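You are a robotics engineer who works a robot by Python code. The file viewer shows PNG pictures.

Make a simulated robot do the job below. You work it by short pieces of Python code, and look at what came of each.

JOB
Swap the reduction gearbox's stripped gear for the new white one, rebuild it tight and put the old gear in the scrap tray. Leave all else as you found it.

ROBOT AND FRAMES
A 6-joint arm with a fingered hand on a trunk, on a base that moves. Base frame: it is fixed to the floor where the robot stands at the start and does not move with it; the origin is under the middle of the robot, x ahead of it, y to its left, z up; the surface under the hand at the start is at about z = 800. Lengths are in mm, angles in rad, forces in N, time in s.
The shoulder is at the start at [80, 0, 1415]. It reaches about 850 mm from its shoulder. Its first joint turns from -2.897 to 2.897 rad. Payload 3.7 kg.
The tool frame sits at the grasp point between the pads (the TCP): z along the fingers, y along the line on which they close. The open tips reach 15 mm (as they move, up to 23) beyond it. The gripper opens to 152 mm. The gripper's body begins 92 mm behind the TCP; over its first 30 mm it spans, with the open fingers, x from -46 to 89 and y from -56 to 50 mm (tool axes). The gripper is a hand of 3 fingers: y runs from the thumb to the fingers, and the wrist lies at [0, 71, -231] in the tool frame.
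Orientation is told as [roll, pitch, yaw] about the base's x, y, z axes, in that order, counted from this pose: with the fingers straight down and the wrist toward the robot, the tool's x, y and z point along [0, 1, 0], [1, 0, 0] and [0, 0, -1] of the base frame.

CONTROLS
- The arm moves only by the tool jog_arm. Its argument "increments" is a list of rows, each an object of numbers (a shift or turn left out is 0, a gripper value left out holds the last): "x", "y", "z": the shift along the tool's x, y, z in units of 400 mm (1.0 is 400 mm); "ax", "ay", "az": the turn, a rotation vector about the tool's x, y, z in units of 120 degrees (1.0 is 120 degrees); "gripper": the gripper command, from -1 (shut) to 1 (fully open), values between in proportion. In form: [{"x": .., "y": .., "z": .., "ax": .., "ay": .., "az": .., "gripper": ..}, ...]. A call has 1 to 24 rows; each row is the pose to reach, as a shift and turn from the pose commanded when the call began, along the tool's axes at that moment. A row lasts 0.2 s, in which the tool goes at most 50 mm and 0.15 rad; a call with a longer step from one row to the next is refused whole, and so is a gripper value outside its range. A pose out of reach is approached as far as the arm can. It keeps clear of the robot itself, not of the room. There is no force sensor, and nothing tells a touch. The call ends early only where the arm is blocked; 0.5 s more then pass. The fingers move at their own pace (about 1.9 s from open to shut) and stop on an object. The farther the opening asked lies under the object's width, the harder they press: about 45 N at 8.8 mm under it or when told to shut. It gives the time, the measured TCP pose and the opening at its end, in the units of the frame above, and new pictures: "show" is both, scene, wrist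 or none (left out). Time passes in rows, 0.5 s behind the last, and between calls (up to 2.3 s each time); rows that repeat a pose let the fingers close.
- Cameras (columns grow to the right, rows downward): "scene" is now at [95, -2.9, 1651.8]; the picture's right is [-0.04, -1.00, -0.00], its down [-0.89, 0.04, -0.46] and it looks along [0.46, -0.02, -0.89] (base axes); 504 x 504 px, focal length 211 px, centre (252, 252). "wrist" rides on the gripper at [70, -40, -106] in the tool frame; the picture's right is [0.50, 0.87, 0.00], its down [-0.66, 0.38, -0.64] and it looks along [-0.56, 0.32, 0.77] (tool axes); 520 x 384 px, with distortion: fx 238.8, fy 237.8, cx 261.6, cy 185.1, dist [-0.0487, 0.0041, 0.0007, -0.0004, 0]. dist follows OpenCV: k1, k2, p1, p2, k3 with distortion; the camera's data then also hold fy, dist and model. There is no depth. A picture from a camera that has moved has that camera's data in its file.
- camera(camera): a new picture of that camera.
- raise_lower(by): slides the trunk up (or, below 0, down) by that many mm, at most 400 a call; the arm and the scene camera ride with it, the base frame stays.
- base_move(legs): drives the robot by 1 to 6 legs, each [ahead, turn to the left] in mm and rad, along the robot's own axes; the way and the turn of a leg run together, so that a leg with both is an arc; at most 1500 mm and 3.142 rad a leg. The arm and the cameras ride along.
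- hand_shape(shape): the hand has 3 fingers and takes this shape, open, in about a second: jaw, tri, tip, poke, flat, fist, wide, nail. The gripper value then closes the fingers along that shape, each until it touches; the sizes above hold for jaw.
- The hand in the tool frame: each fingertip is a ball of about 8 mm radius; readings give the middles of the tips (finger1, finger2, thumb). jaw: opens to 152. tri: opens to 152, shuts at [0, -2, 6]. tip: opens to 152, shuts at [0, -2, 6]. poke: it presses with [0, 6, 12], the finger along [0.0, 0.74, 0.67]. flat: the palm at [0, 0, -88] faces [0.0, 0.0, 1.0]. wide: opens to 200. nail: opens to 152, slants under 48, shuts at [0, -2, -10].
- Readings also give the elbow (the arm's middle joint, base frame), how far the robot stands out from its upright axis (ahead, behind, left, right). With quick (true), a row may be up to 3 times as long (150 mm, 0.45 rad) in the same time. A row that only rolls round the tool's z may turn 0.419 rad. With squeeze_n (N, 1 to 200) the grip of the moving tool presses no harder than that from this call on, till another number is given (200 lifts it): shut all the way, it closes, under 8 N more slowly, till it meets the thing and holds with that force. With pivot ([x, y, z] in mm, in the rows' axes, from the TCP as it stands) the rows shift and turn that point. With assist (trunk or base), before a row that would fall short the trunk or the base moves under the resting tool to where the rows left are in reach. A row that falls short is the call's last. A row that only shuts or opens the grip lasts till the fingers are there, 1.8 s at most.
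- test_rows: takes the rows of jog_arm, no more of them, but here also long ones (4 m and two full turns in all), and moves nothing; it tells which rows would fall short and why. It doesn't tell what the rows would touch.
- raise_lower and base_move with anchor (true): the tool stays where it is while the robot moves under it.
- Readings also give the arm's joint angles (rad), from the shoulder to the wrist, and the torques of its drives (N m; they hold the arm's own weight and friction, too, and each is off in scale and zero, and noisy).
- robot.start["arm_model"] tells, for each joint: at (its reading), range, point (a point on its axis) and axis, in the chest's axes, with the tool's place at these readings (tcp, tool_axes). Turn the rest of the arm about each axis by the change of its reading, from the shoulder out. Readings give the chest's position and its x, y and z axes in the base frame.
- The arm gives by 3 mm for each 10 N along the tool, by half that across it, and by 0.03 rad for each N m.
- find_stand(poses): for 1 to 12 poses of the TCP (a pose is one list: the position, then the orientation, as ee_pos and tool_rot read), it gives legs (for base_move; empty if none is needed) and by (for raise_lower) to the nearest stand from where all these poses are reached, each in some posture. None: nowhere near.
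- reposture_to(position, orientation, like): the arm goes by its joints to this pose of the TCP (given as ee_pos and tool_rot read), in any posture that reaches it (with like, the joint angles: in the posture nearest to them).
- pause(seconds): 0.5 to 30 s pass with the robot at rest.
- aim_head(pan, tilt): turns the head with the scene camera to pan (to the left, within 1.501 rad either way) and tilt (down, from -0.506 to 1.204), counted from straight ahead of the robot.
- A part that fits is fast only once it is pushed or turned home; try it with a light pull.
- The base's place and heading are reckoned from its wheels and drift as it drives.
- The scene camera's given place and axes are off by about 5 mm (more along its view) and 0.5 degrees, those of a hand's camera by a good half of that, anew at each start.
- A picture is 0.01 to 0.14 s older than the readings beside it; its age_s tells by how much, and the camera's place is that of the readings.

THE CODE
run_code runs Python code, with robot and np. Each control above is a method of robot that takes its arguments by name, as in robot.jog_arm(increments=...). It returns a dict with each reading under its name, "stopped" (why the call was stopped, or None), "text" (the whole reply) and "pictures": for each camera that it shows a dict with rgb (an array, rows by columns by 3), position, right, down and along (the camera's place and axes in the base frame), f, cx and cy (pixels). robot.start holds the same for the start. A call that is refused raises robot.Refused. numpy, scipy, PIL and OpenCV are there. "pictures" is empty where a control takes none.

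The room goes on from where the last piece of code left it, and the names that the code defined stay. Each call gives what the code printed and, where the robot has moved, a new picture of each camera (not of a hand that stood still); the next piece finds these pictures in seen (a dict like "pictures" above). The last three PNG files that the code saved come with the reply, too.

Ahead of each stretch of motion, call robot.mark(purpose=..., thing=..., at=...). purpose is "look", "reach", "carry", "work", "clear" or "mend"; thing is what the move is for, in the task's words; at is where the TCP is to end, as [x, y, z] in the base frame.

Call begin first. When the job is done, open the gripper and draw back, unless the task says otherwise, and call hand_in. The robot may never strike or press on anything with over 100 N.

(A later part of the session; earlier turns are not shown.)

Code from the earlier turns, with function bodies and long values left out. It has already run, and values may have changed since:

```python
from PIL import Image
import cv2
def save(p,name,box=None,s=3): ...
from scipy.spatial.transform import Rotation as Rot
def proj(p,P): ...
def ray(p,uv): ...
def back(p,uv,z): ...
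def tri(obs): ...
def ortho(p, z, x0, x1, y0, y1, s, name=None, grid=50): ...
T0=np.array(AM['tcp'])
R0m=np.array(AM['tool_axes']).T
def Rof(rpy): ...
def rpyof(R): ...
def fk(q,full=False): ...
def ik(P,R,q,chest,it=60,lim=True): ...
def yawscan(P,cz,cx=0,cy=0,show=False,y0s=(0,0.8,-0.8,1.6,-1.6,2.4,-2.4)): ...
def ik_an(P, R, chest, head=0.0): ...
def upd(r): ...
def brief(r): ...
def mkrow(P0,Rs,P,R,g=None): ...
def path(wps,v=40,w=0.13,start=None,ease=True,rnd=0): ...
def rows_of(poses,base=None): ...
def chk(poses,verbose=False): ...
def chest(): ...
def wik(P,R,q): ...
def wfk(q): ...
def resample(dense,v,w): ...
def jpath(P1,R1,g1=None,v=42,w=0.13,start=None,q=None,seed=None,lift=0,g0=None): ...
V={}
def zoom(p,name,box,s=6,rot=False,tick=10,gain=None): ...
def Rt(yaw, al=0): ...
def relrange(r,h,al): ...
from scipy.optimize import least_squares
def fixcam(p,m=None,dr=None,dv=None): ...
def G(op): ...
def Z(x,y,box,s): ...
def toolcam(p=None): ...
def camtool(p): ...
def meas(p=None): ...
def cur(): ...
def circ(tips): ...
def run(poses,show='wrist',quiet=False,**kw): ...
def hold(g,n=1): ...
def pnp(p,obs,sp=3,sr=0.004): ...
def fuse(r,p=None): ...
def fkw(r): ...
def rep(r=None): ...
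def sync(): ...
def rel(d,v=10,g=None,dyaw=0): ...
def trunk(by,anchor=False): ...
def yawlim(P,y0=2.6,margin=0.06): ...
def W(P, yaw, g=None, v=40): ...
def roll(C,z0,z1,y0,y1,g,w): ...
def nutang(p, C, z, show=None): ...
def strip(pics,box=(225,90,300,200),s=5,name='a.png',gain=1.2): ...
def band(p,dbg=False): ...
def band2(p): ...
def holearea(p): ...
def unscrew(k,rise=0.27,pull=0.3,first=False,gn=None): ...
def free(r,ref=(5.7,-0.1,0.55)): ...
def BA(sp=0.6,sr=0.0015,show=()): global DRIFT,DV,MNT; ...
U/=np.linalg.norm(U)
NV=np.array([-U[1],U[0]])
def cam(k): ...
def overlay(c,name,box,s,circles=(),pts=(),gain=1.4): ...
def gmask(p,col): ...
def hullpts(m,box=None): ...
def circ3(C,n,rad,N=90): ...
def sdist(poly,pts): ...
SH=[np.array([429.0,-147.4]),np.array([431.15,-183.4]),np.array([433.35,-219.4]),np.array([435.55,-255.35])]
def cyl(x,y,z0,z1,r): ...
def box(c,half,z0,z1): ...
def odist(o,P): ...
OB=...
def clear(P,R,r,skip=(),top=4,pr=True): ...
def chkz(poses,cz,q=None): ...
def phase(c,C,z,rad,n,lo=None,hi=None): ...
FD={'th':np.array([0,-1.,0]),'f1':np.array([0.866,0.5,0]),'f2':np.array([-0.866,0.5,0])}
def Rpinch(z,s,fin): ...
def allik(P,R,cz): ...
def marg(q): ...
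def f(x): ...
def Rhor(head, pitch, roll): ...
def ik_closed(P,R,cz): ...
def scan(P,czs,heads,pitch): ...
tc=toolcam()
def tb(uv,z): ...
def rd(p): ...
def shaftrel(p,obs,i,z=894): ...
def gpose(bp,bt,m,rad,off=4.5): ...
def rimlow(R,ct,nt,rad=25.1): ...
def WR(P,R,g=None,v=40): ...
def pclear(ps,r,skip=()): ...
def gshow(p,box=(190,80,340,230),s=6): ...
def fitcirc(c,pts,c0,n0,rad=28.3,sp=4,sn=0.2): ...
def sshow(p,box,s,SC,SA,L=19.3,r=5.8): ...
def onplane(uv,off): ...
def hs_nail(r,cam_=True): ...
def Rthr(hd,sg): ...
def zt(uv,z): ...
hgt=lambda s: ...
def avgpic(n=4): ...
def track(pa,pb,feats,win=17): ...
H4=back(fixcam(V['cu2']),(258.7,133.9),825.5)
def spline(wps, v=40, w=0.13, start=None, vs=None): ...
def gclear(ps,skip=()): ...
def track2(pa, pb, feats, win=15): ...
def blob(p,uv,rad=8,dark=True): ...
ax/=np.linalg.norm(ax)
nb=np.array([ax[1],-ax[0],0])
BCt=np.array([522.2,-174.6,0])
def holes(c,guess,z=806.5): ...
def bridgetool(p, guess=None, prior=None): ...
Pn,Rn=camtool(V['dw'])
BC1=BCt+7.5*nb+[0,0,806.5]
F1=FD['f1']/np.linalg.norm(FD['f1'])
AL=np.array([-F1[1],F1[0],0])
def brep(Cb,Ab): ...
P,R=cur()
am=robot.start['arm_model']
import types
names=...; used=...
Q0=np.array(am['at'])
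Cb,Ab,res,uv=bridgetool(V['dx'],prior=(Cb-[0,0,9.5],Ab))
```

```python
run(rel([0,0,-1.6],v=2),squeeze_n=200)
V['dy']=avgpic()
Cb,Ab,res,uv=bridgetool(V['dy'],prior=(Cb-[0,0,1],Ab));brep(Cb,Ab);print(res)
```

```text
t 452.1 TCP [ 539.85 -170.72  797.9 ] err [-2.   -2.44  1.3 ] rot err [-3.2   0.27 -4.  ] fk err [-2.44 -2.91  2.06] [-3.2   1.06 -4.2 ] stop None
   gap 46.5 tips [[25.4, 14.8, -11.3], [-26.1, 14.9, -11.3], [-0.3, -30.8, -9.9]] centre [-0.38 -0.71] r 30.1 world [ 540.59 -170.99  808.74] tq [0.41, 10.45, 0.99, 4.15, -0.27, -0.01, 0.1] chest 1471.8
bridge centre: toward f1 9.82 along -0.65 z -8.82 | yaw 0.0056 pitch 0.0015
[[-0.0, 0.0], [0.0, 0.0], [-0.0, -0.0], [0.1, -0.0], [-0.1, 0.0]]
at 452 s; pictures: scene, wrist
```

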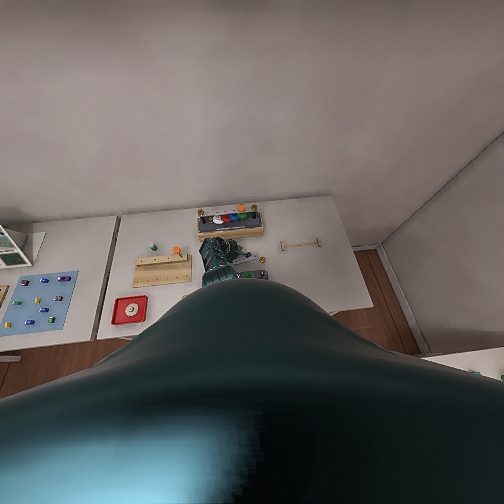

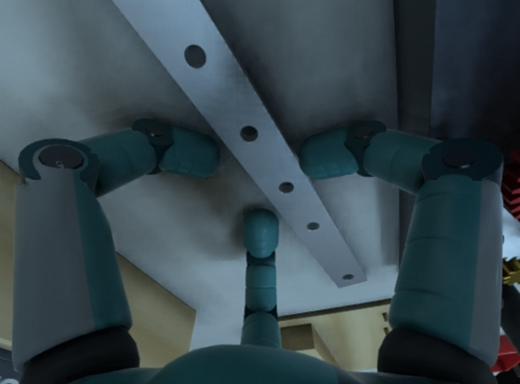

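```python
run(hold(-1,5),squeeze_n=10)
V['dz']=avgpic()
zoom(V['dz'],'a.png',(180,100,400,260),5,gain=1.6)
Cb,Ab,res,uv=bridgetool(V['dz'],prior=(Cb-3*F1,Ab));brep(Cb,Ab);print(res)
```

```text
t 453.2 TCP [ 539.83 -170.47  796.99] err [-2.01 -2.2   0.39] rot err [-2.6   0.6  -5.88] fk err [-2.66 -2.87  1.82] [-2.96  1.49 -3.56] stop None
   gap 37.2 tips [[21.0, 11.5, -12.7], [-20.5, 11.8, -13.1], [0.1, -26.3, -12.6]] centre [ 0.15 -1.65] r 24.6 world [ 540.82 -171.81  809.79] tq [0.17, 11.25, 1.46, 3.7, -0.37, -0.05, 0.07] chest 1471.8
bridge centre: toward f1 7.02 along -0.95 z -9.11 | yaw 0.0237 pitch 0.0016
[[-0.0, 0.0], [0.0, 0.0], [-0.0, -0.0], [0.1, -0.0], [-0.1, 0.0]]
at 453 s; pictures: scene, wrist, a.png
```

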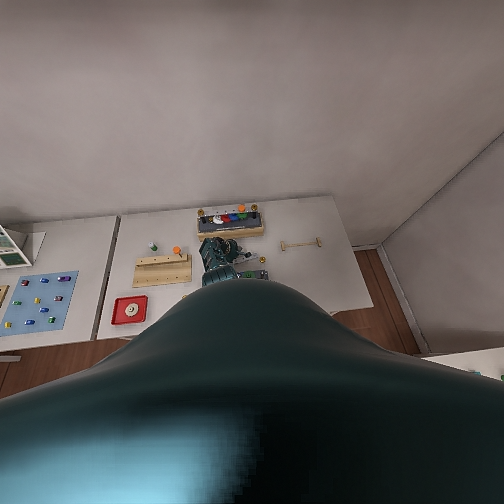

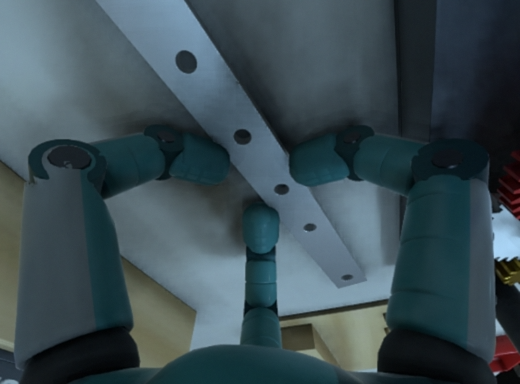

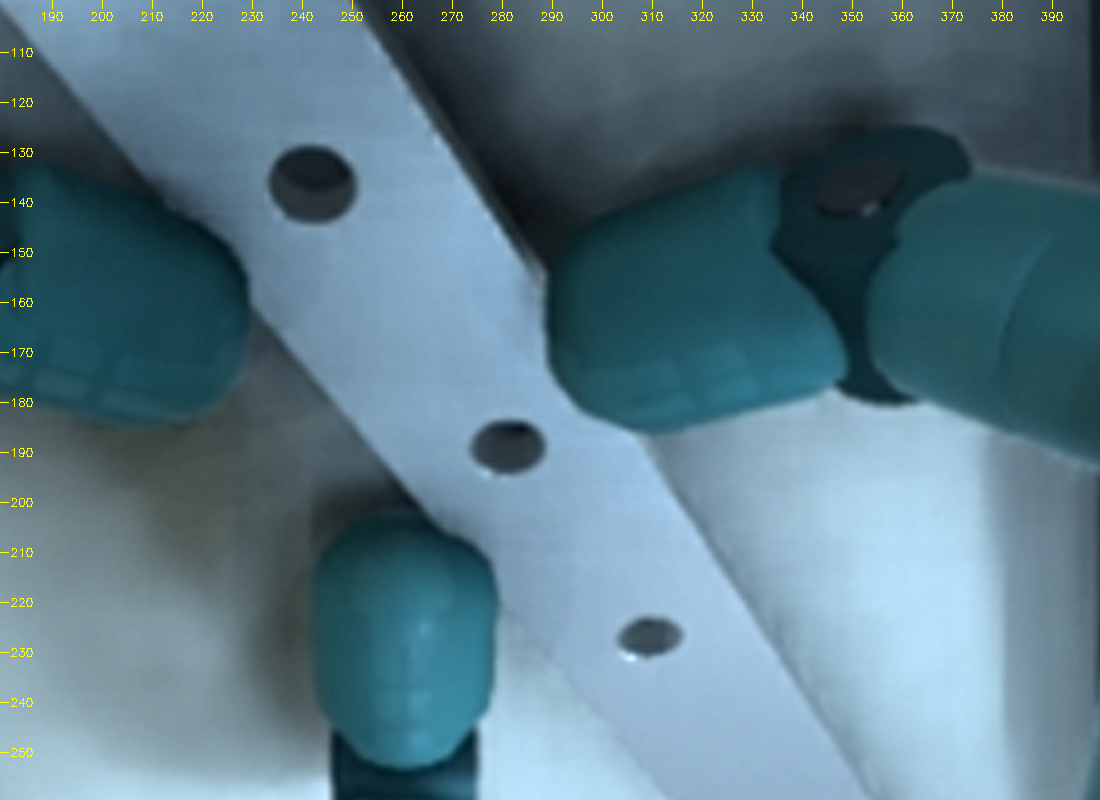

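```python
run(rel([0,0,8],v=4),squeeze_n=10)
V['ea']=avgpic()
zoom(V['ea'],'a.png',(180,100,400,260),5,gain=1.6)
try:
    Cb,Ab,res,uv=bridgetool(V['ea'],prior=(Cb+[0,0,2],Ab));brep(Cb,Ab);print(res)
except Exception as ex:print(ex)
```

```text
t 454.2 TCP [ 538.88 -170.78  805.2 ] err [-2.96 -2.51  0.6 ] rot err [-3.26 -0.71 -3.43] fk err [-2.17 -1.83  0.64] [-2.01 -1.74 -1.71] stop None
   gap 32.1 tips [[22.1, 13.1, -9.5], [-18.1, 10.4, -11.7], [-0.3, -22.1, -12.5]] centre [2.74 0.69] r 23.0 world [ 536.37 -172.14  816.43] tq [0.27, 11.25, 1.24, 4.47, -0.37, -0.11, -0.01] chest 1469.8
bridge centre: toward f1 8.70 along -1.32 z -5.45 | yaw 0.0323 pitch -0.0236
[[0.0, -0.1], [0.0, 0.2], [-0.1, -0.1], [-0.0, -0.1], [0.1, 0.0]]
at 454 s; pictures: scene, wrist, a.png
```

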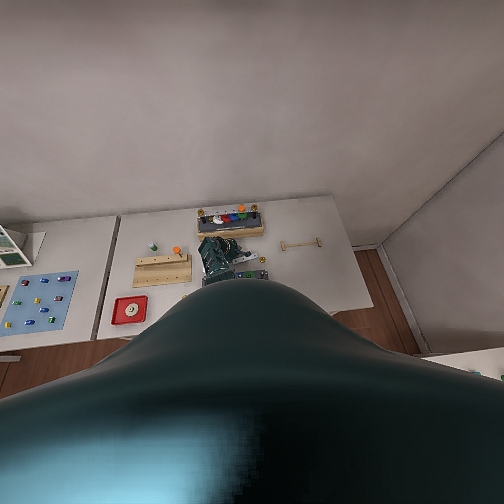

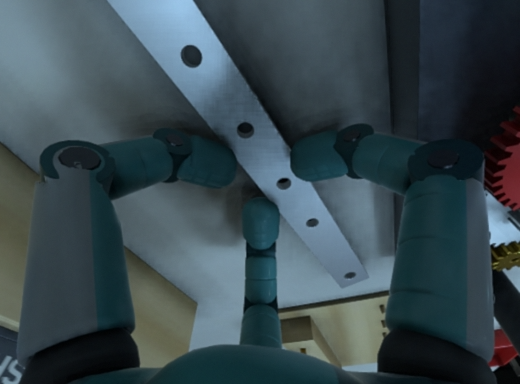

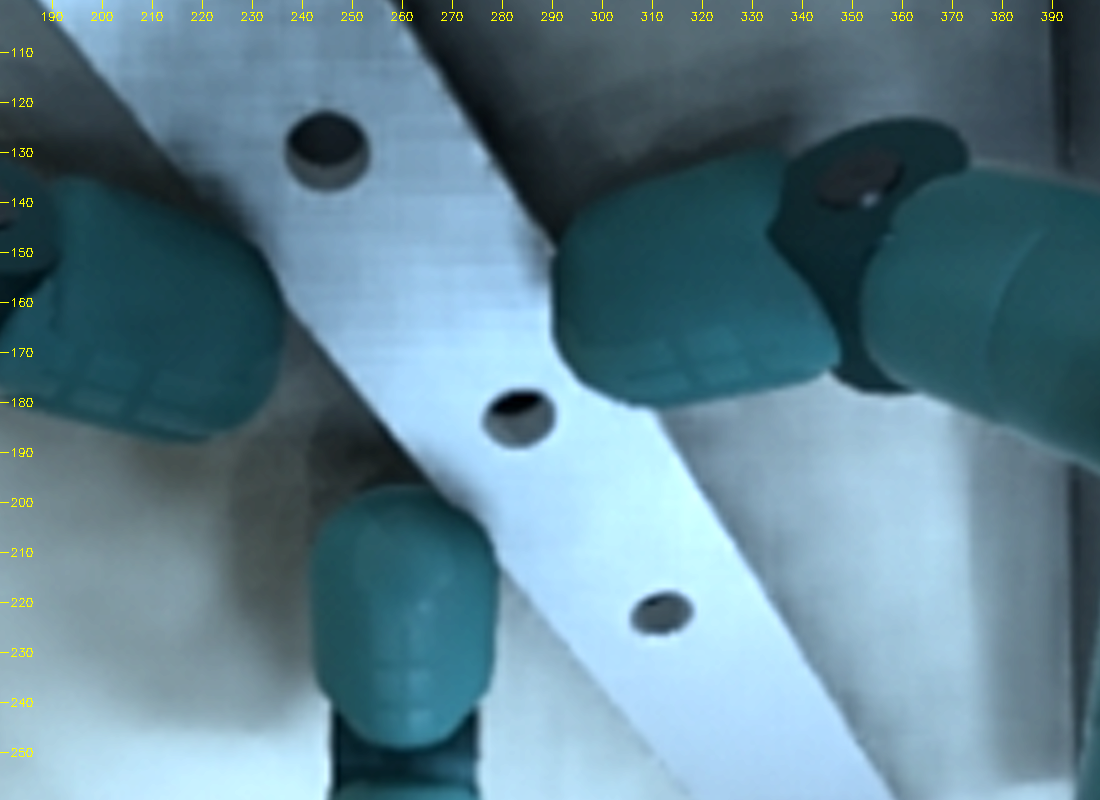

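```python
def edges(p,Cb,Ab,ss=(-75,-60,-45,30,45,60,80,100)):
    a=cv2.GaussianBlur(p['rgb'].astype(np.float32).mean(2),(0,0),0.7);Nb=np.cross(Ab,[0,0,1.]);Nb*=np.sign(Nb@F1);out=[]
    for sg in (1,-1):
        o=[]
        for s_ in ss:
            w_=np.arange(7,17,0.1);uv=proj(tc,Cb+s_*Ab+sg*w_[:,None]*Nb).astype(np.float32)
            if uv[:,1].min()<1:continue
            pr=cv2.remap(a,uv[:,:1].copy(),uv[:,1:].copy(),cv2.INTER_CUBIC).ravel();g_=-np.gradient(cv2.GaussianBlur(pr[:,None],(0,0),2).ravel());i=np.abs(g_).argmax();o.append((s_,round(float(w_[i]),1)))
        out.append(o)
    return out
for k,pri in (('dy',(9.82*F1+[0,0,-8.8],Ab)),('dz',(7*F1+[0,0,-9.1],Ab)),('ea',(Cb,Ab))):
    C_,A_,_,_=bridgetool(V[k],prior=pri);print(k,edges(V[k],C_,A_))
r=upd(robot.pause(seconds=1.0));rep(r)
V['eb']=avgpic();Cb,Ab,res,uv=bridgetool(V['eb'],prior=(Cb,Ab));brep(Cb,Ab);print(edges(V['eb'],Cb,Ab))
zoom(V['eb'],'a.png',(180,100,400,260),5,gain=1.6)
```

```text
dy [[(-60, 12.1), (-45, 12.1), (30, 11.9), (45, 11.8), (60, 11.9), (80, 11.8), (100, 11.7)], [(-75, 12.0), (-60, 12.1), (-45, 12.1), (30, 15.2), (45, 11.8), (60, 13.7), (80, 12.2), (100, 12.7)]]
dz [[(-60, 12.0), (-45, 12.0), (30, 12.0), (45, 12.0), (60, 12.1), (80, 12.1), (100, 12.2)], [(-75, 12.0), (-60, 12.0), (-45, 12.0), (30, 11.8), (45, 11.1), (60, 12.1), (80, 12.4), (100, 12.4)]]
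ea [[(-60, 12.2), (-45, 12.3), (30, 12.0), (45, 12.2), (60, 12.0), (80, 12.0), (100, 12.1)], [(-75, 12.5), (-60, 12.6), (-45, 12.5), (30, 13.0), (45, 12.2), (60, 12.4), (80, 11.9), (100, 13.3)]]
t 455.2 TCP [ 538.54 -170.89  805.03] err [-3.3  -2.61  0.43] rot err [-4.03  0.37 -3.41] fk err [-2.17 -1.83  0.64] [-2.01 -1.74 -1.71] stop None
   gap 31.8 tips [[22.1, 13.1, -9.5], [-18.1, 10.4, -11.7], [-0.3, -22.1, -12.5]] centre [2.74 0.69] r 23.0 world [ 536.04 -172.24  816.26] tq [0.4, 11.61, 1.2, 4.58, -0.44, 0.0, 0.03] chest 1469.8
bridge centre: toward f1 8.71 along -1.32 z -5.45 | yaw 0.0317 pitch -0.0233
[[(-60, 12.2), (-45, 12.4), (30, 12.0), (45, 12.3), (60, 12.0), (80, 12.0), (100, 12.1)], [(-75, 12.5), (-60, 12.6), (-45, 12.5), (30, 13.0), (45, 12.2), (60, 12.4), (80, 11.9), (100, 13.2)]]
at 455 s; pictures: scene, wrist, a.png
```

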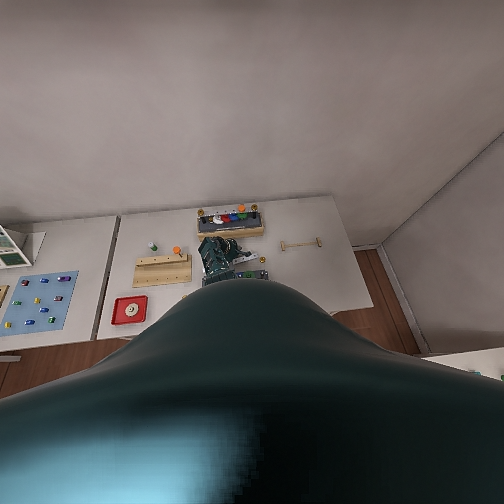

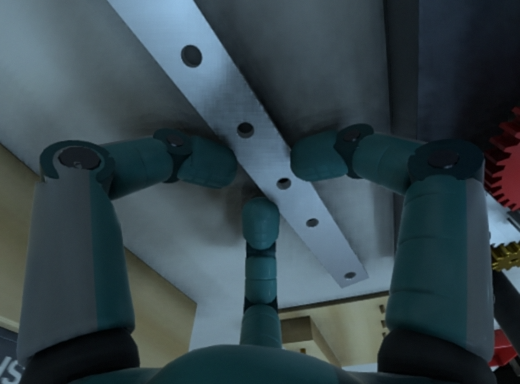

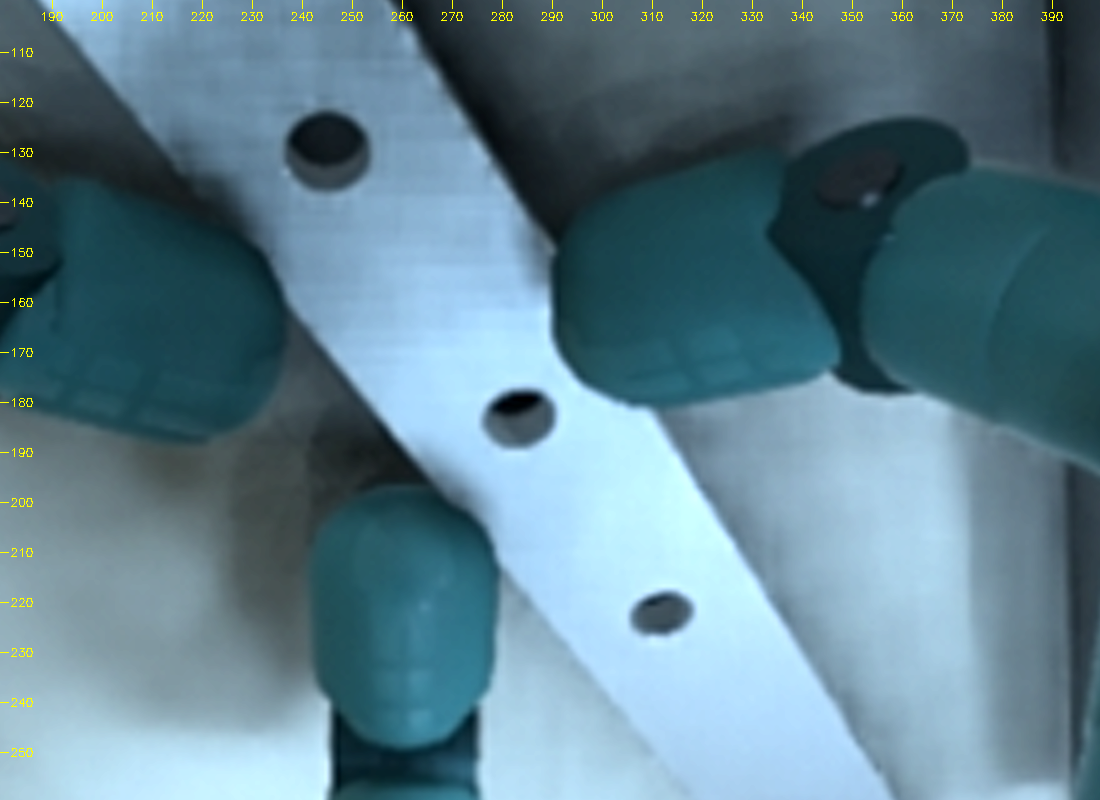

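```python
robot.mark(purpose='carry',thing='bridge back on its studs',at=[440,-193,886])
run(rel([0,0,24],v=8),squeeze_n=10)
V['ec']=avgpic();Cb,Ab,res,uv=bridgetool(V['ec'],prior=(Cb,Ab));brep(Cb,Ab);print(res,edges(V['ec'],Cb,Ab))
zoom(V['ec'],'a.png',(180,100,400,260),5,gain=1.6)
```

```text
t 456.1 TCP [ 539.22 -169.61  828.83] err [-2.63 -1.33  0.23] rot err [-2.29 -0.62 -4.72] fk err [-3.15 -2.05 -0.08] [-1.95  0.14 -3.51] stop None
   gap 31.8 tips [[22.1, 13.1, -9.5], [-17.3, 9.9, -11.9], [-0.3, -22.1, -12.5]] centre [3.31 0.33] r 22.7 world [ 536.53 -171.62  840.12] tq [0.1, 11.25, 0.87, 4.62, -0.44, 0.05, 0.04] chest 1469.8
bridge centre: toward f1 8.70 along -1.39 z -5.23 | yaw 0.0326 pitch -0.0317
[[-0.1, -0.2], [0.2, 0.7], [-0.1, -0.5], [-0.2, -0.2], [0.1, 0.2]] [[(-60, 12.2), (-45, 12.2), (30, 11.9), (45, 12.2), (60, 11.9), (80, 11.6), (100, 12.7)], [(-75, 12.6), (-60, 12.6), (-45, 12.6), (30, 13.4), (45, 12.2), (60, 11.6), (80, 12.8), (100, 12.7)]]
at 456 s; pictures: scene, wrist, a.png
```

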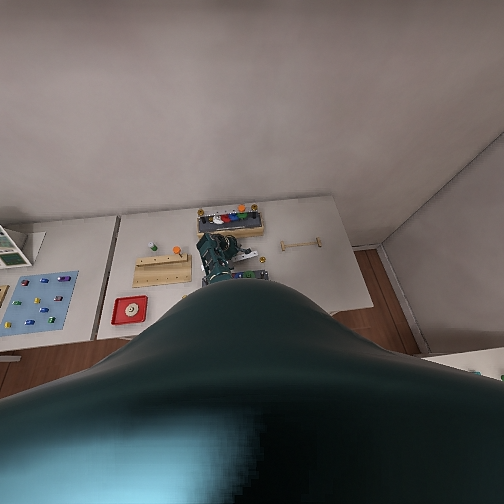

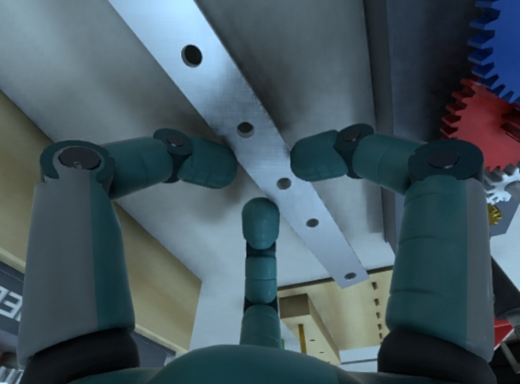

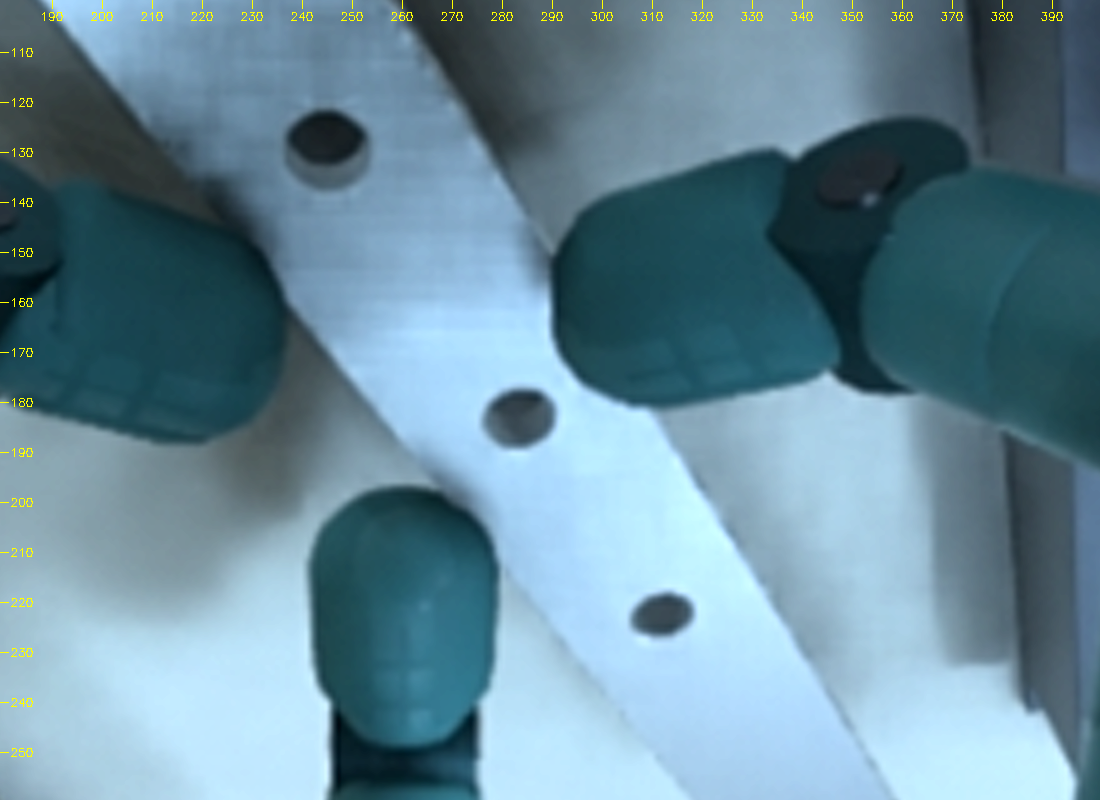

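```python
q=avgpic(8);V['ec']=q
def bframe(Cb,Ab,roll):
    Nb=np.cross(Ab,[0,0,1.]);Nb*=np.sign(Nb@F1);Nb/=np.linalg.norm(Nb);Zb=np.cross(Nb,Ab);Zb*=np.sign(Zb[2])
    return np.cos(roll)*Nb+np.sin(roll)*Zb,np.cos(roll)*Zb-np.sin(roll)*Nb   # across (toward f1), down
def bdraw(p,Cb,Ab,roll,s_,th=5.5,rad=3.75,half=15,sc=18):
    Nb,Zb=bframe(Cb,Ab,roll);u0=proj(tc,Cb+s_*Ab)[0];box=(int(u0[0])-half,int(u0[1])-half,int(u0[0])+half,int(u0[1])+half);im=zoom(p,None,box,sc,gain=1.7,tick=5)
    t=np.linspace(0,6.283,40)
    for dz,col in((0,(255,255,0)),(th,(255,0,255))):
        for a_ in (proj(tc,Cb+s_*Ab+dz*Zb+rad*(np.outer(np.cos(t),Ab)+np.outer(np.sin(t),Nb)))-box[:2]+0.5)*sc:cv2.circle(im,(int(a_[0]),int(a_[1])),1,col,-1)
    return im
Cz,Az,_,_=bridgetool(V['dz'],prior=(7*F1+[0,0,-9.1],Ab));Ce,Ae,_,_=bridgetool(V['eb'],prior=(Cb,Ab))
Image.fromarray(np.vstack([np.hstack([bdraw(V['dz'],Cz,Az,0,s_) for s_ in(-61.5,-25.5,10.5)]),np.hstack([bdraw(q,Ce,Ae,np.radians(8),s_) for s_ in(-61.5,-25.5,10.5)])])).save('a.png')
```

```text
at 456 s; pictures: a.png
```

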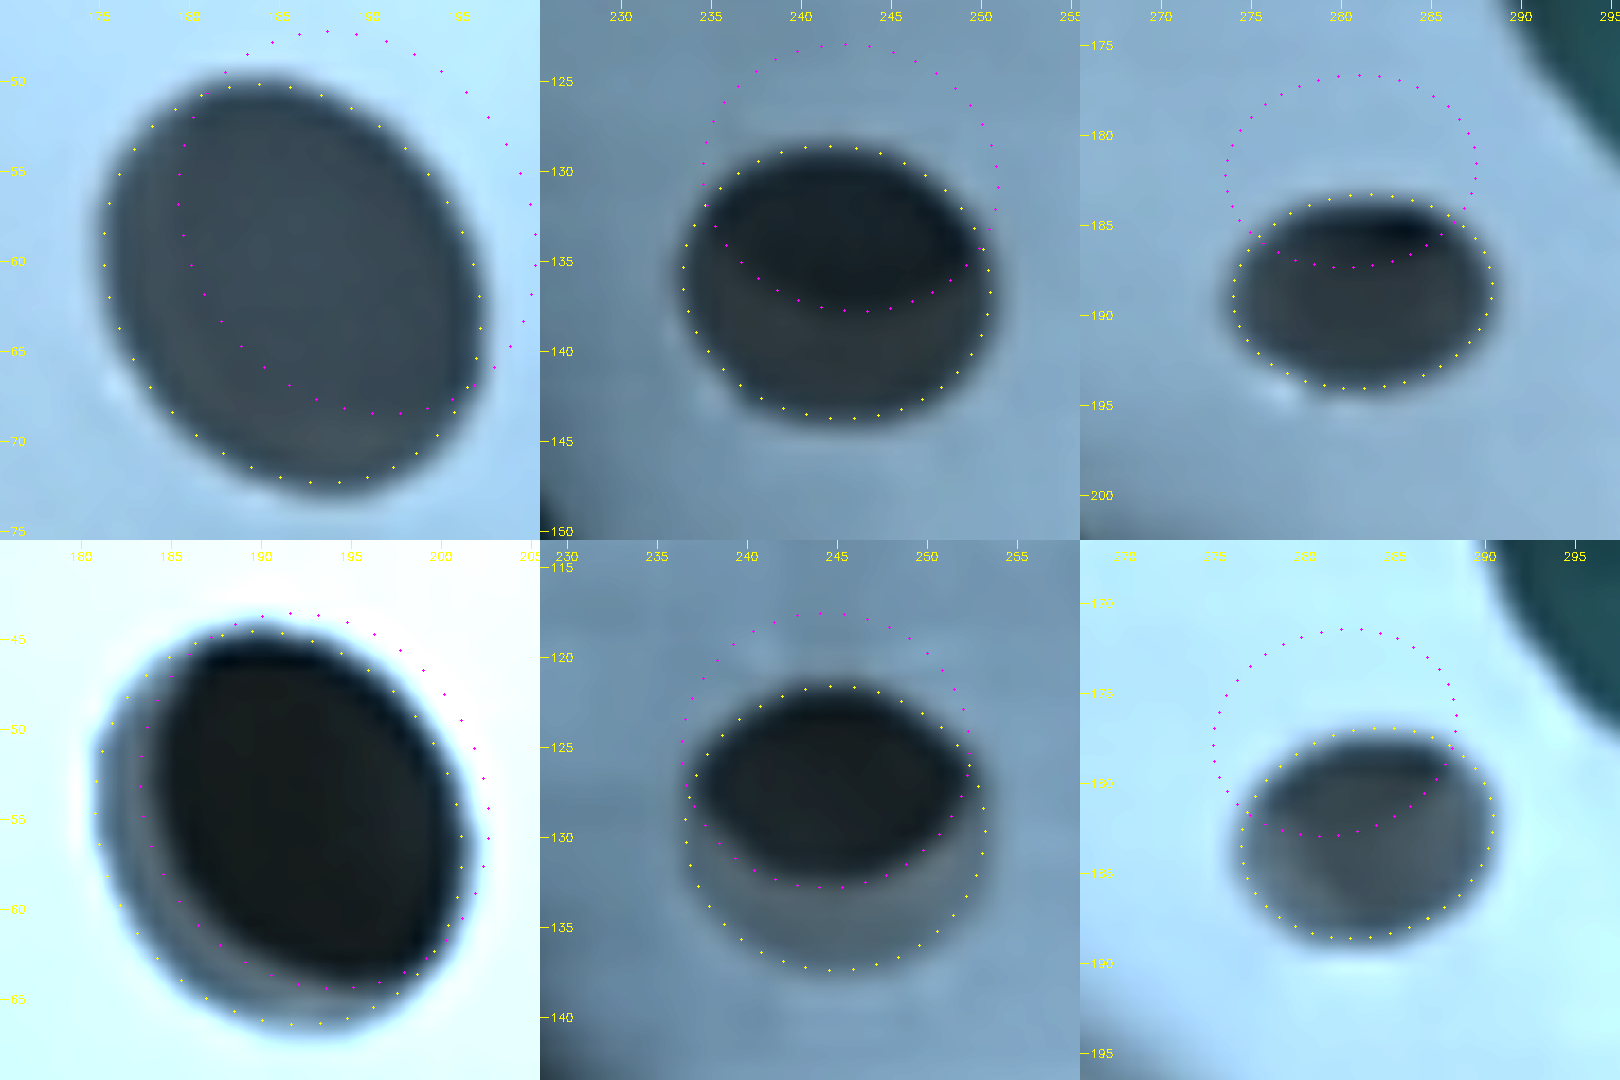

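```python
SL=np.array([424.8,-76.6]);SR=np.array([439.1,-311.0]);AW=np.array([*(SL-SR),0.]);AW/=np.linalg.norm(AW);NW=np.array([-AW[1],AW[0],0.])  # NW: toward robot
def btarget(Cb,Ab,roll,ztop,dxy=(0,0),dyaw=0,pitch=0):
    Nb,Zb=bframe(Cb,Ab,roll);Rz=Rot.from_euler('z',dyaw).as_matrix()
    Wm=Rz@Rot.from_rotvec(pitch*np.array([1.,0,0])).as_matrix()@np.stack([AW,NW,[0,0,-1.]],1);Rt=Wm@np.stack([Ab,Nb,Zb],1).T
    return np.array([*((SL+SR)/2+dxy),ztop])-Rt@Cb,Rt
ROLL=np.radians(7)
Pt,Rt=btarget(Ce,Ae,ROLL,912);print(Pt,rpyof(Rt),np.linalg.det(Rt))
BIAS=np.array([-2.3,-2.0,0.4]);RB=Rot.from_rotvec([-0.003,0.001,-0.003]).as_matrix()
P,R=cur();Rc_=RB.T@Rt;Rm=R@Rot.from_rotvec(0.45*Rot.from_matrix(R.T@Rc_).as_rotvec()).as_matrix()
go=spline([(P+[-2,0,40],Rm,-1,16),(np.array([528,-178,904.]),Rc_,-1,16),WR(Pt+[62,4,4],Rt,-1,10)],vs=[7,16,16,9])
def bclear(ps):
    Nb,Zb=bframe(Ce,Ae,ROLL);pts=np.array([Ce+s_*Ae+w_*Nb+6*Zb for s_ in np.arange(-131,132,4) for w_ in(-12,-4,4,12)])
    return [min((round(float(odist(o,P_+BIAS+pts@(RB@R_).T).min())),n_) for n_,o in OB.items() if n_!='bridge') for P_,R_,g_ in ps]
print(len(go),chk(go),bclear(go),pclear(go,24,('bridge',)))
if not chk(go)[0]:
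    run(go,squeeze_n=10)
    V['ed']=avgpic()
    Image.fromarray(np.hstack([bdraw(V['ed'],Ce,Ae,ROLL,s_,th=6,rad=3.85 if s_<100 else 4.6,sc=14) for s_ in(-61.5,-25.5,46.5,117.5)])).save('a.png')
```

```text
[ 439.9 -192.4  905.5] [ 0.12 -0.04  2.12] 0.9999999999999994
9 ([], np.float64(0.08), array([-0.33,  0.34,  0.  ,  1.3 , -0.66, -1.57, -1.86])) [(20, 'nutR'), (28, 'nutR'), (39, 'nutR'), (53, 'nutR'), (62, 'green'), (60, 'green'), (56, 'green'), (51, 'green'), (46, 'green')] (0, (25.3, 'red', 'f11.0.2'))
t 458.3 TCP [ 502.06 -187.89  909.37] err [-2.14 -1.49  0.28] rot err [-1.83  0.49 -1.06] fk err [-3.17 -2.22 -0.91] [-3.55  2.49 -0.92] stop None
   gap 31.3 tips [[22.1, 13.1, -9.5], [-17.3, 9.9, -11.9], [0.5, -21.9, -11.7]] centre [3.29 0.54] r 22.6 world [ 500.33 -188.83  920.73] tq [0.78, 10.91, 1.33, 4.76, -0.51, 0.05, 0.02] chest 1469.8
at 458 s; pictures: scene, wrist, a.png
```

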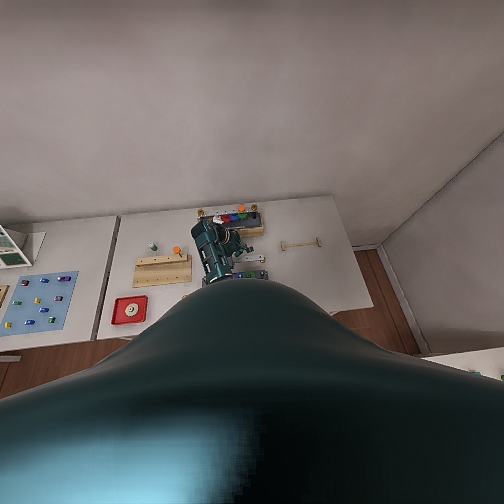

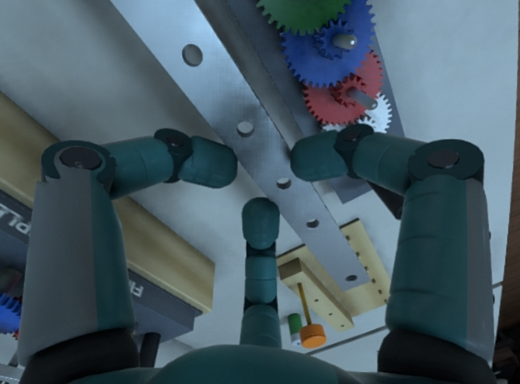

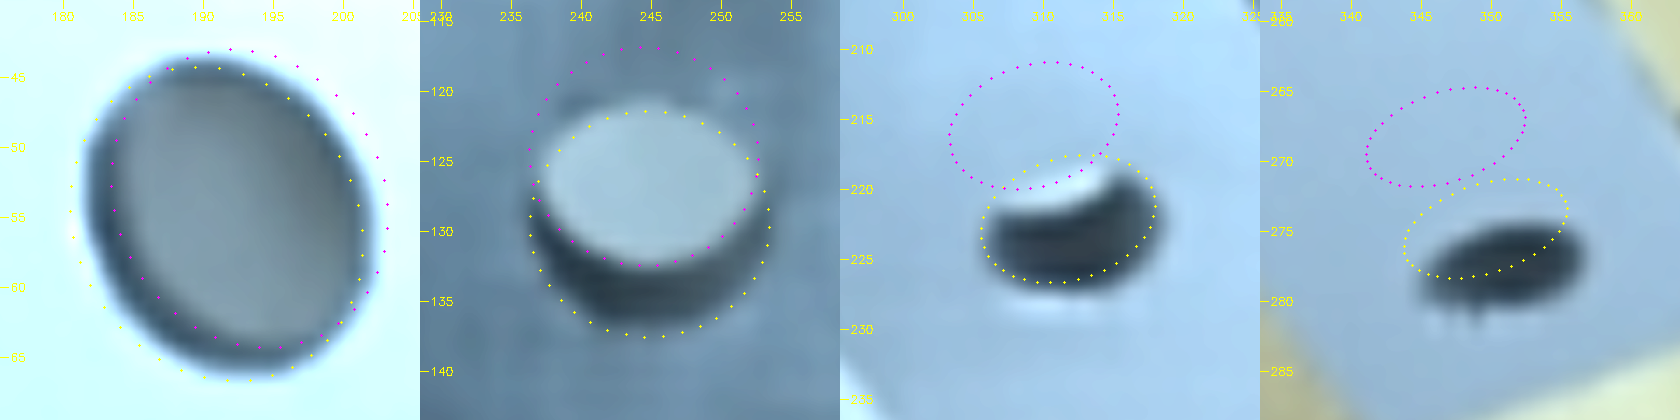

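```python
HS=[(-61.5,3.95),(-25.5,3.95),(10.5,3.95),(46.5,3.95),(117.5,4.7)]
def bfit(p,Cb,Ab,roll,its=(3.5,2,1.5),pr=True):
    a=cv2.GaussianBlur(p['rgb'].astype(np.float32).mean(2),(0,0),0.5);t=np.linspace(0,2*np.pi,24,endpoint=False);x=np.zeros(5)
    def pose(x):
        A=Ab+x[3]*F1+x[4]*np.array([0,0,1.]);return Cb+x[:3],A/np.linalg.norm(A)
    def pts(x,dr=0):
        C,A=pose(x);Nb,Zb=bframe(C,A,roll);return proj(tc,np.vstack([C+s_*A+(r_+dr)*(np.outer(np.cos(t),A)+np.outer(np.sin(t),Nb)) for s_,r_ in HS]))
    for rng in its:
        u=pts(x);uu=u.reshape(5,24,2);tg=(np.roll(uu,-1,1)-np.roll(uu,1,1)).reshape(-1,2);nn=np.c_[tg[:,1],-tg[:,0]];nn/=np.linalg.norm(nn,axis=1)[:,None];nn*=np.sign(((pts(x,0.3)-u)*nn).sum(1))[:,None]
        s=np.arange(-rng,rng+0.01,0.1);g=u[:,None]+s[None,:,None]*nn[:,None];prf=cv2.remap(a,g[...,0].astype(np.float32),g[...,1].astype(np.float32),cv2.INTER_CUBIC)
        gr=np.gradient(cv2.GaussianBlur(prf,(9,1),2),axis=1)*10;i=gr.argmax(1);w=gr.max(1);ok=(w>4)&(i>0)&(i<len(s)-1);tgt=u+s[i][:,None]*nn
        f=lambda y:np.r_[(((pts(y[:5])-tgt)*nn).sum(1)+y[5])[ok]/0.3,y[5]/0.3]
        so=least_squares(f,np.r_[x,0],x_scale=[1,1,1,.01,.01,1],loss='cauchy');x=so.x[:5]
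    C,A=pose(x)
    if pr:brep(C,A);print('   n',ok.reshape(5,24).sum(1),'mad',np.median(np.abs(so.fun))*0.3,'rim',so.x[5])
    return C,A
for k in('eb','ec'):Ce,Ae=bfit(V[k],Ce,Ae,ROLL)
A0=Ae+[0,0,-0.02];Cf,Af=bfit(V['ed'],Ce,A0/np.linalg.norm(A0),ROLL)
Image.fromarray(np.hstack([bdraw(V['ed'],Cf,Af,ROLL,s_,th=6,rad=r_,sc=11) for s_,r_ in HS])).save('a.png')
```

```text
bridge centre: toward f1 8.73 along -1.22 z -5.74 | yaw 0.0309 pitch -0.0206
   n [24 24 24 24 24] mad 0.18221839261484787 rim -0.21736171920881875
bridge centre: toward f1 8.71 along -1.27 z -5.69 | yaw 0.0310 pitch -0.0265
   n [24 24 24 24 24] mad 0.18722079532566732 rim -0.1968596415094806
bridge centre: toward f1 8.87 along -1.34 z -5.70 | yaw 0.0325 pitch -0.0428
   n [24 14 17 24 24] mad 0.24059584478093424 rim -0.34865305114474154
at 458 s; pictures: a.png
```

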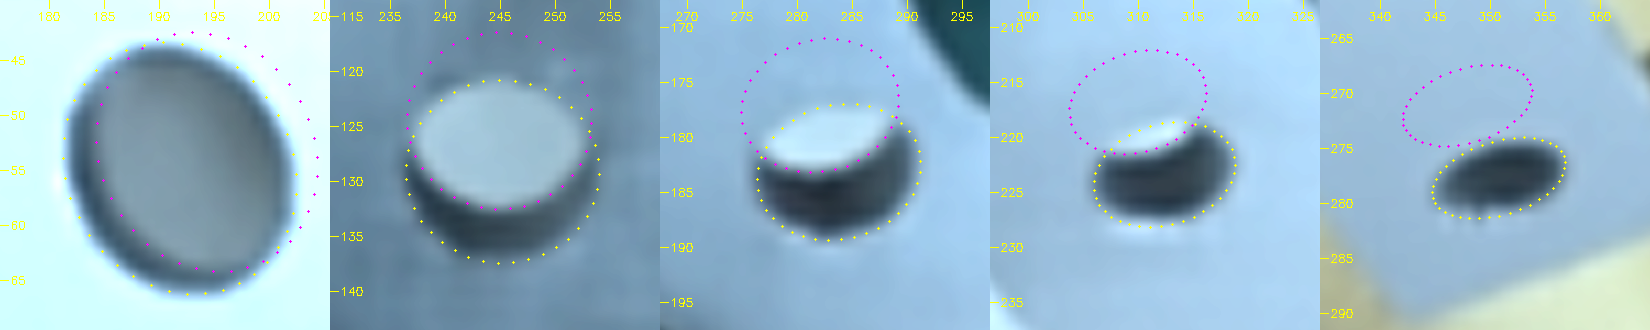

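```python
Ce,Ae=Cf,Af
Pt,Rt=btarget(Ce,Ae,ROLL,912);BIAS=np.array([-2.2,-1.9,0.3]);RB=Rot.from_rotvec([-0.003,0.0015,-0.001]).as_matrix()
go=spline([WR(Pt+[30,2,4],Rt,-1,14),WR(Pt,Rt,-1,5)],vs=[8,15,5])
print(len(go),chk(go),bclear(go),pclear(go,24,('bridge',)))
if not chk(go)[0]:
    run(go,squeeze_n=10)
    V['ee']=avgpic();Ce,Ae=bfit(V['ee'],Ce,Ae,ROLL);c=fixcam(V['ee'])
    overlay(c,'a.png',(150,10,410,330),3.5,pts=[[*SH[i],894] for i in range(3)]+[[*SL,898],[H4[0],H4[1],882.7]],gain=1.5)
```

```text
7 ([], np.float64(0.05), array([-0.39,  0.15,  0.  ,  1.54, -0.69, -1.66, -1.86])) [(40, 'postR'), (31, 'studR'), (21, 'studL'), (12, 'studL'), (9, 'studL'), (7, 'studL'), (7, 'studL')] (5, (17.7, 'sh2', 'f10.0.0'))
t 460.0 TCP [ 440.24 -192.5   905.5 ] err [-2.   -1.9   0.58] rot err [-0.45  3.22 -0.46] fk err [-1.94 -1.59 -0.66] [-0.52  2.59 -0.44] stop None
   gap 31.3 tips [[22.1, 13.1, -9.5], [-17.3, 9.9, -11.9], [0.5, -21.9, -11.7]] centre [3.29 0.54] r 22.6 world [ 438.51 -193.23  916.88] tq [-0.08, 8.06, 1.23, 5.3, -0.63, -0.03, 0.05] chest 1469.8
bridge centre: toward f1 8.76 along -1.34 z -5.34 | yaw 0.0347 pitch -0.0468
   n [24 24 20 24 24] mad 0.21915715433951138 rim -0.29606895414165474
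at 460 s; pictures: scene, wrist, a.png
```

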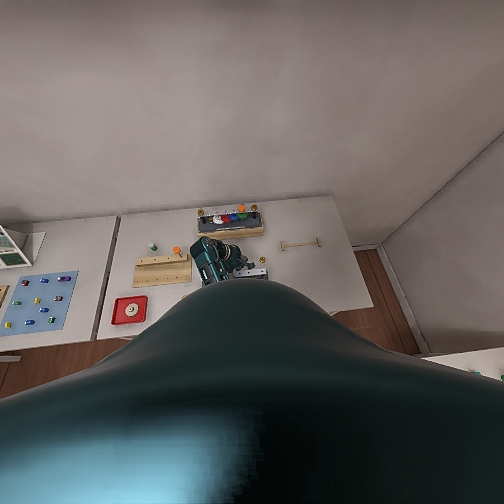

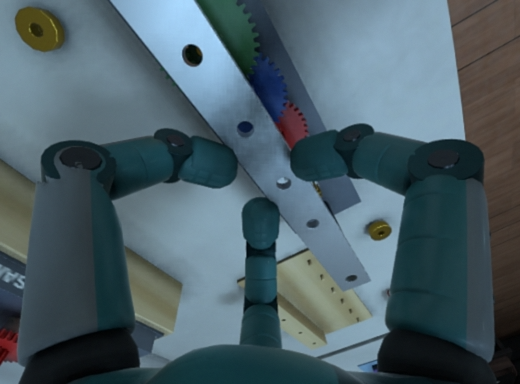

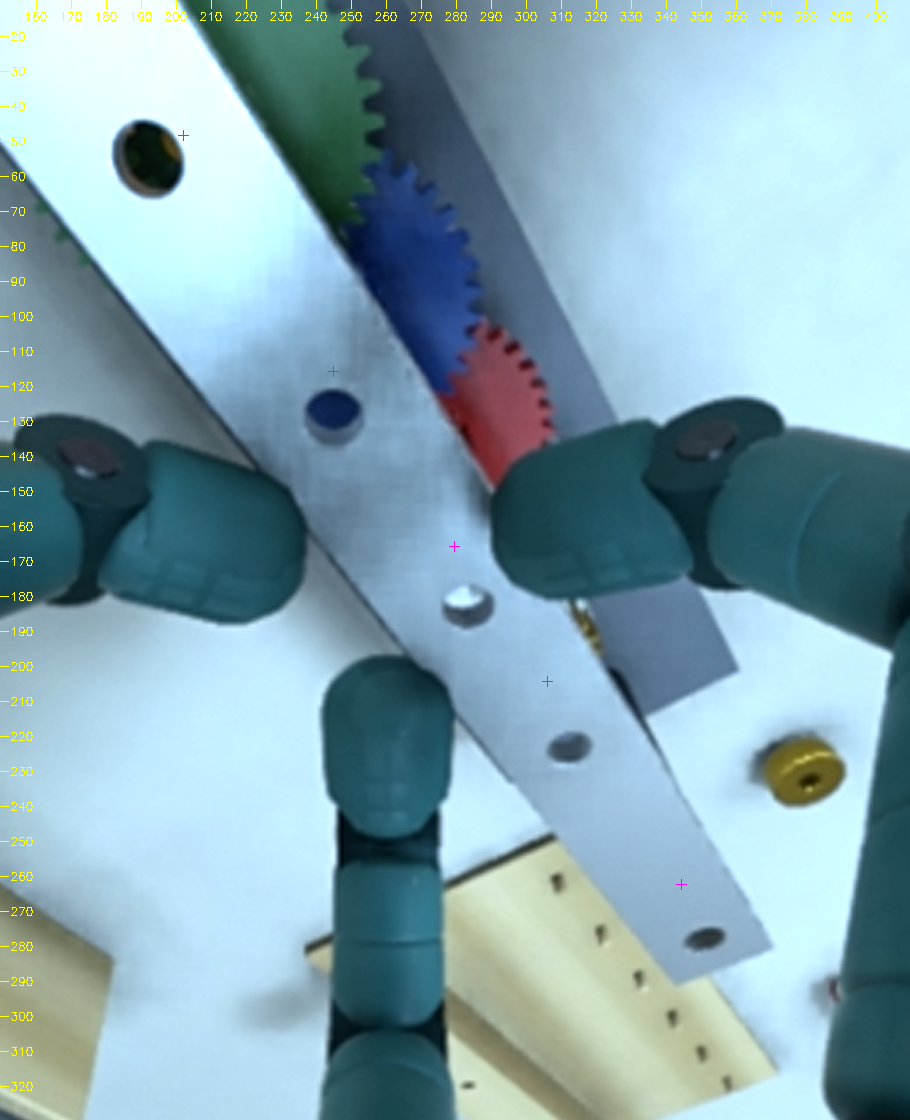

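```python
Image.fromarray(np.hstack([zoom(V[k],None,(10,0,410,330),2.3,gain=1.4,tick=20) for k in ['co','ee']])).save('a.png')
def lineedge(c,A,B,n=20,rng=3,z=825.5):
    a=cv2.GaussianBlur(np.log(c['rgb'].astype(np.float32).mean(2)+5),(0,0),0.6);A=np.array(A,float);B=np.array(B,float)
    Xa,Xb=back(c,A,z),back(c,B,z);u=proj(c,Xa+np.linspace(0,1,n)[:,None]*(Xb-Xa));tg=(B-A)/np.linalg.norm(B-A);nn=np.array([tg[1],-tg[0]]);s=np.arange(-rng,rng+.01,.05);out=[]
    for p_ in u:
        g=p_+s[None,:,None]*nn+np.arange(-2,3)[:,None,None]*tg;prf=np.exp(cv2.remap(a,g[...,0].astype(np.float32),g[...,1].astype(np.float32),cv2.INTER_CUBIC)).mean(0)
        gr=np.abs(np.gradient(cv2.GaussianBlur(prf[None],(21,1),5)[0]));out.append(p_+s[gr.argmax()]*nn)
    return np.array(out)
def linefit(c,uv,z=825.5):
    X_=np.array([back(c,u_,z) for u_ in uv]);k=np.polyfit(X_[:,1]+193.8,X_[:,0],1);r_=X_[:,0]-np.polyval(k,X_[:,1]+193.8);ok=np.abs(r_)<max(0.25,2.5*np.median(np.abs(r_)));k=np.polyfit(X_[ok,1]+193.8,X_[ok,0],1);return k,r_[ok].std(),ok.sum()
co=fixcam(V['co'])
print('co front',linefit(co,lineedge(co,(272,5),(355,195))),'back',linefit(co,lineedge(co,(140,5),(262,175))))
print('co hole',back(co,blob(co,(237,61.7),8)[0],825.5))
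print('ee front',linefit(c,lineedge(c,(268,5),(322,122))),linefit(c,np.vstack([lineedge(c,(268,5),(322,122)),lineedge(c,(353,184),(359,197),5)])))
```

```text
co front (array([ -0.06, 391.38]), np.float64(0.2572309724475138), np.int64(19)) back (array([ -0.06, 472.19]), np.float64(0.07828604297710394), np.int64(20))
co hole [ 435.36 -254.62  825.5 ]
ee front (array([ -0.03, 391.44]), np.float64(1.0690635876143173), np.int64(20)) (array([ -0.06, 391.5 ]), np.float64(0.5601036617443331), np.int64(22))
at 460 s; pictures: a.png
```

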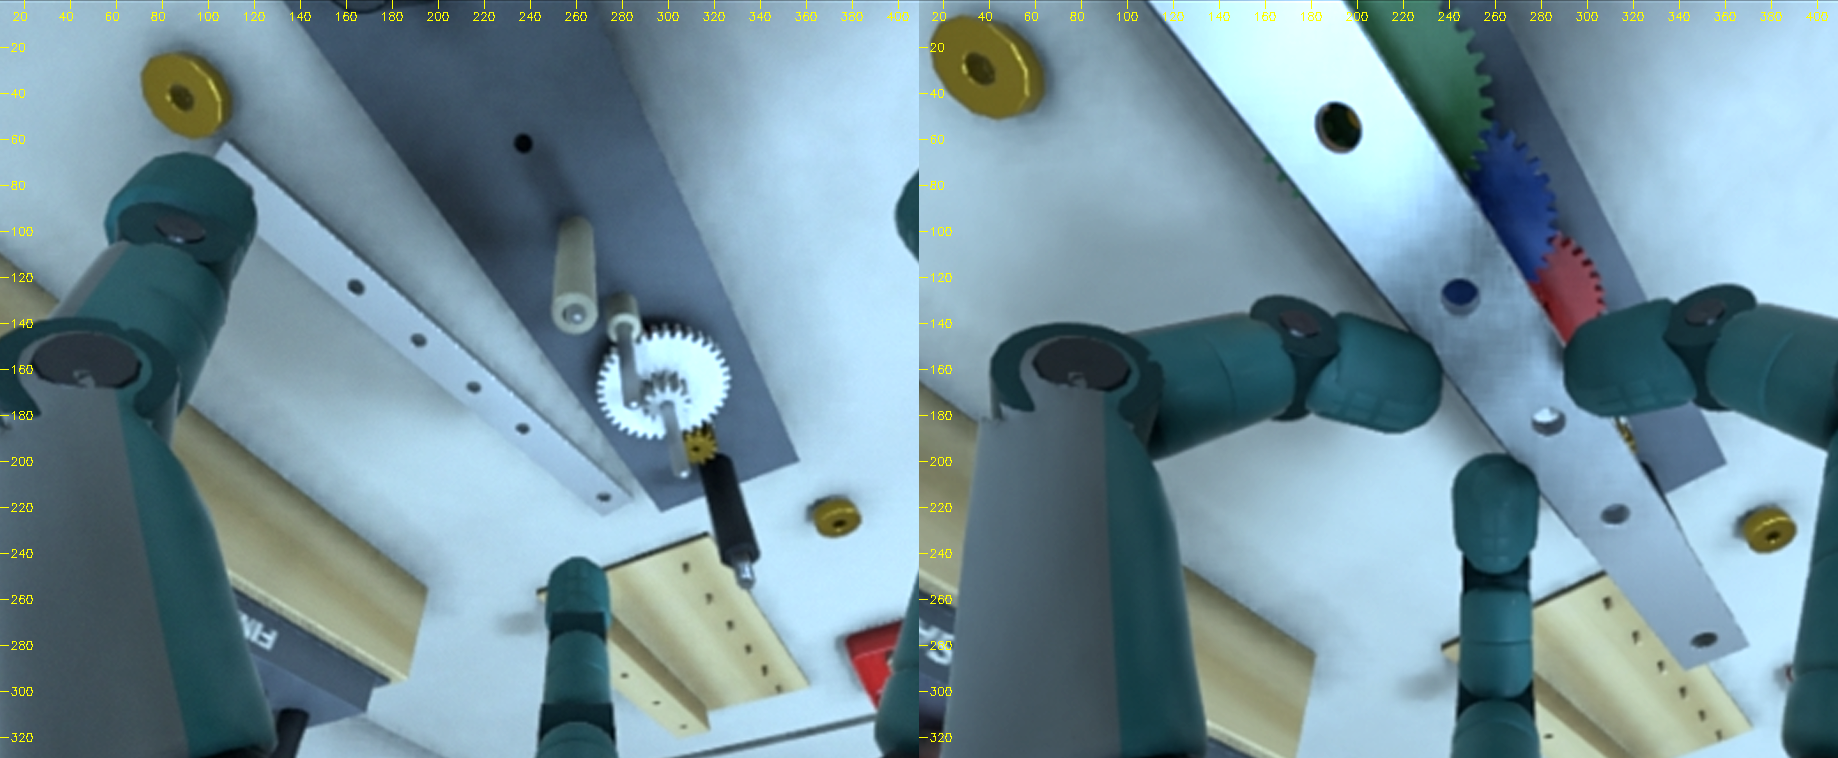

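```python
for k in V:
    if isinstance(V[k],dict) and 'dist' in V[k]:
        P_,R_=camtool(V[k])
        if np.hypot(P_[0]-438,P_[1]+193)<40 and not k.startswith(('c','d','e','b')):print(k,P_,np.round(rpyof(R_),3))
```

```text
ad [ 438.67 -193.37  926.63] [0.   0.   2.15]
ae [ 439.36 -192.72  894.42] [0.   0.   2.15]
af [ 439.65 -192.57  894.43] [0.   0.   2.15]
ag [ 438.74 -193.77  900.16] [0.   0.   2.15]
ah [ 440.23 -192.81  931.59] [0.   0.   2.16]
ai [ 440.28 -192.77  931.12] [0.   0.   2.16]
ak [ 433.37 -218.9   876.94] [ 0.   -0.    2.16]
al [ 435.24 -219.13  875.74] [ 0.   -0.    2.16]
am [ 434.34 -219.39  883.65] [ 0.   -0.    2.16]
an [ 434.96 -220.04  933.59] [ 0.   -0.    2.16]
aq [ 431.44 -183.54  913.95] [ 0.   -0.    2.16]
ar [ 431.79 -182.74  865.95] [ 0.   -0.    2.16]
as [ 431.63 -182.96  866.06] [-0.   -0.    2.16]
at [ 430.86 -182.98  874.66] [ 0.   -0.    2.16]
au [ 431.85 -183.7   933.65] [ 0.   -0.    2.16]
at 460 s; pictures: none, as the robot has not moved
```

```python
Image.fromarray(np.hstack([zoom(V[k],None,(10,0,410,330),2.3,gain=1.4,tick=20) for k in ['ad','ee']])).save('a.png')
Image.fromarray(np.hstack([zoom(V[k],None,(10,0,410,330),2.3,gain=1.4,tick=20) for k in ['ae','ag']])).save('b.png')
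```

```text
at 460 s; pictures: a.png, b.png
```

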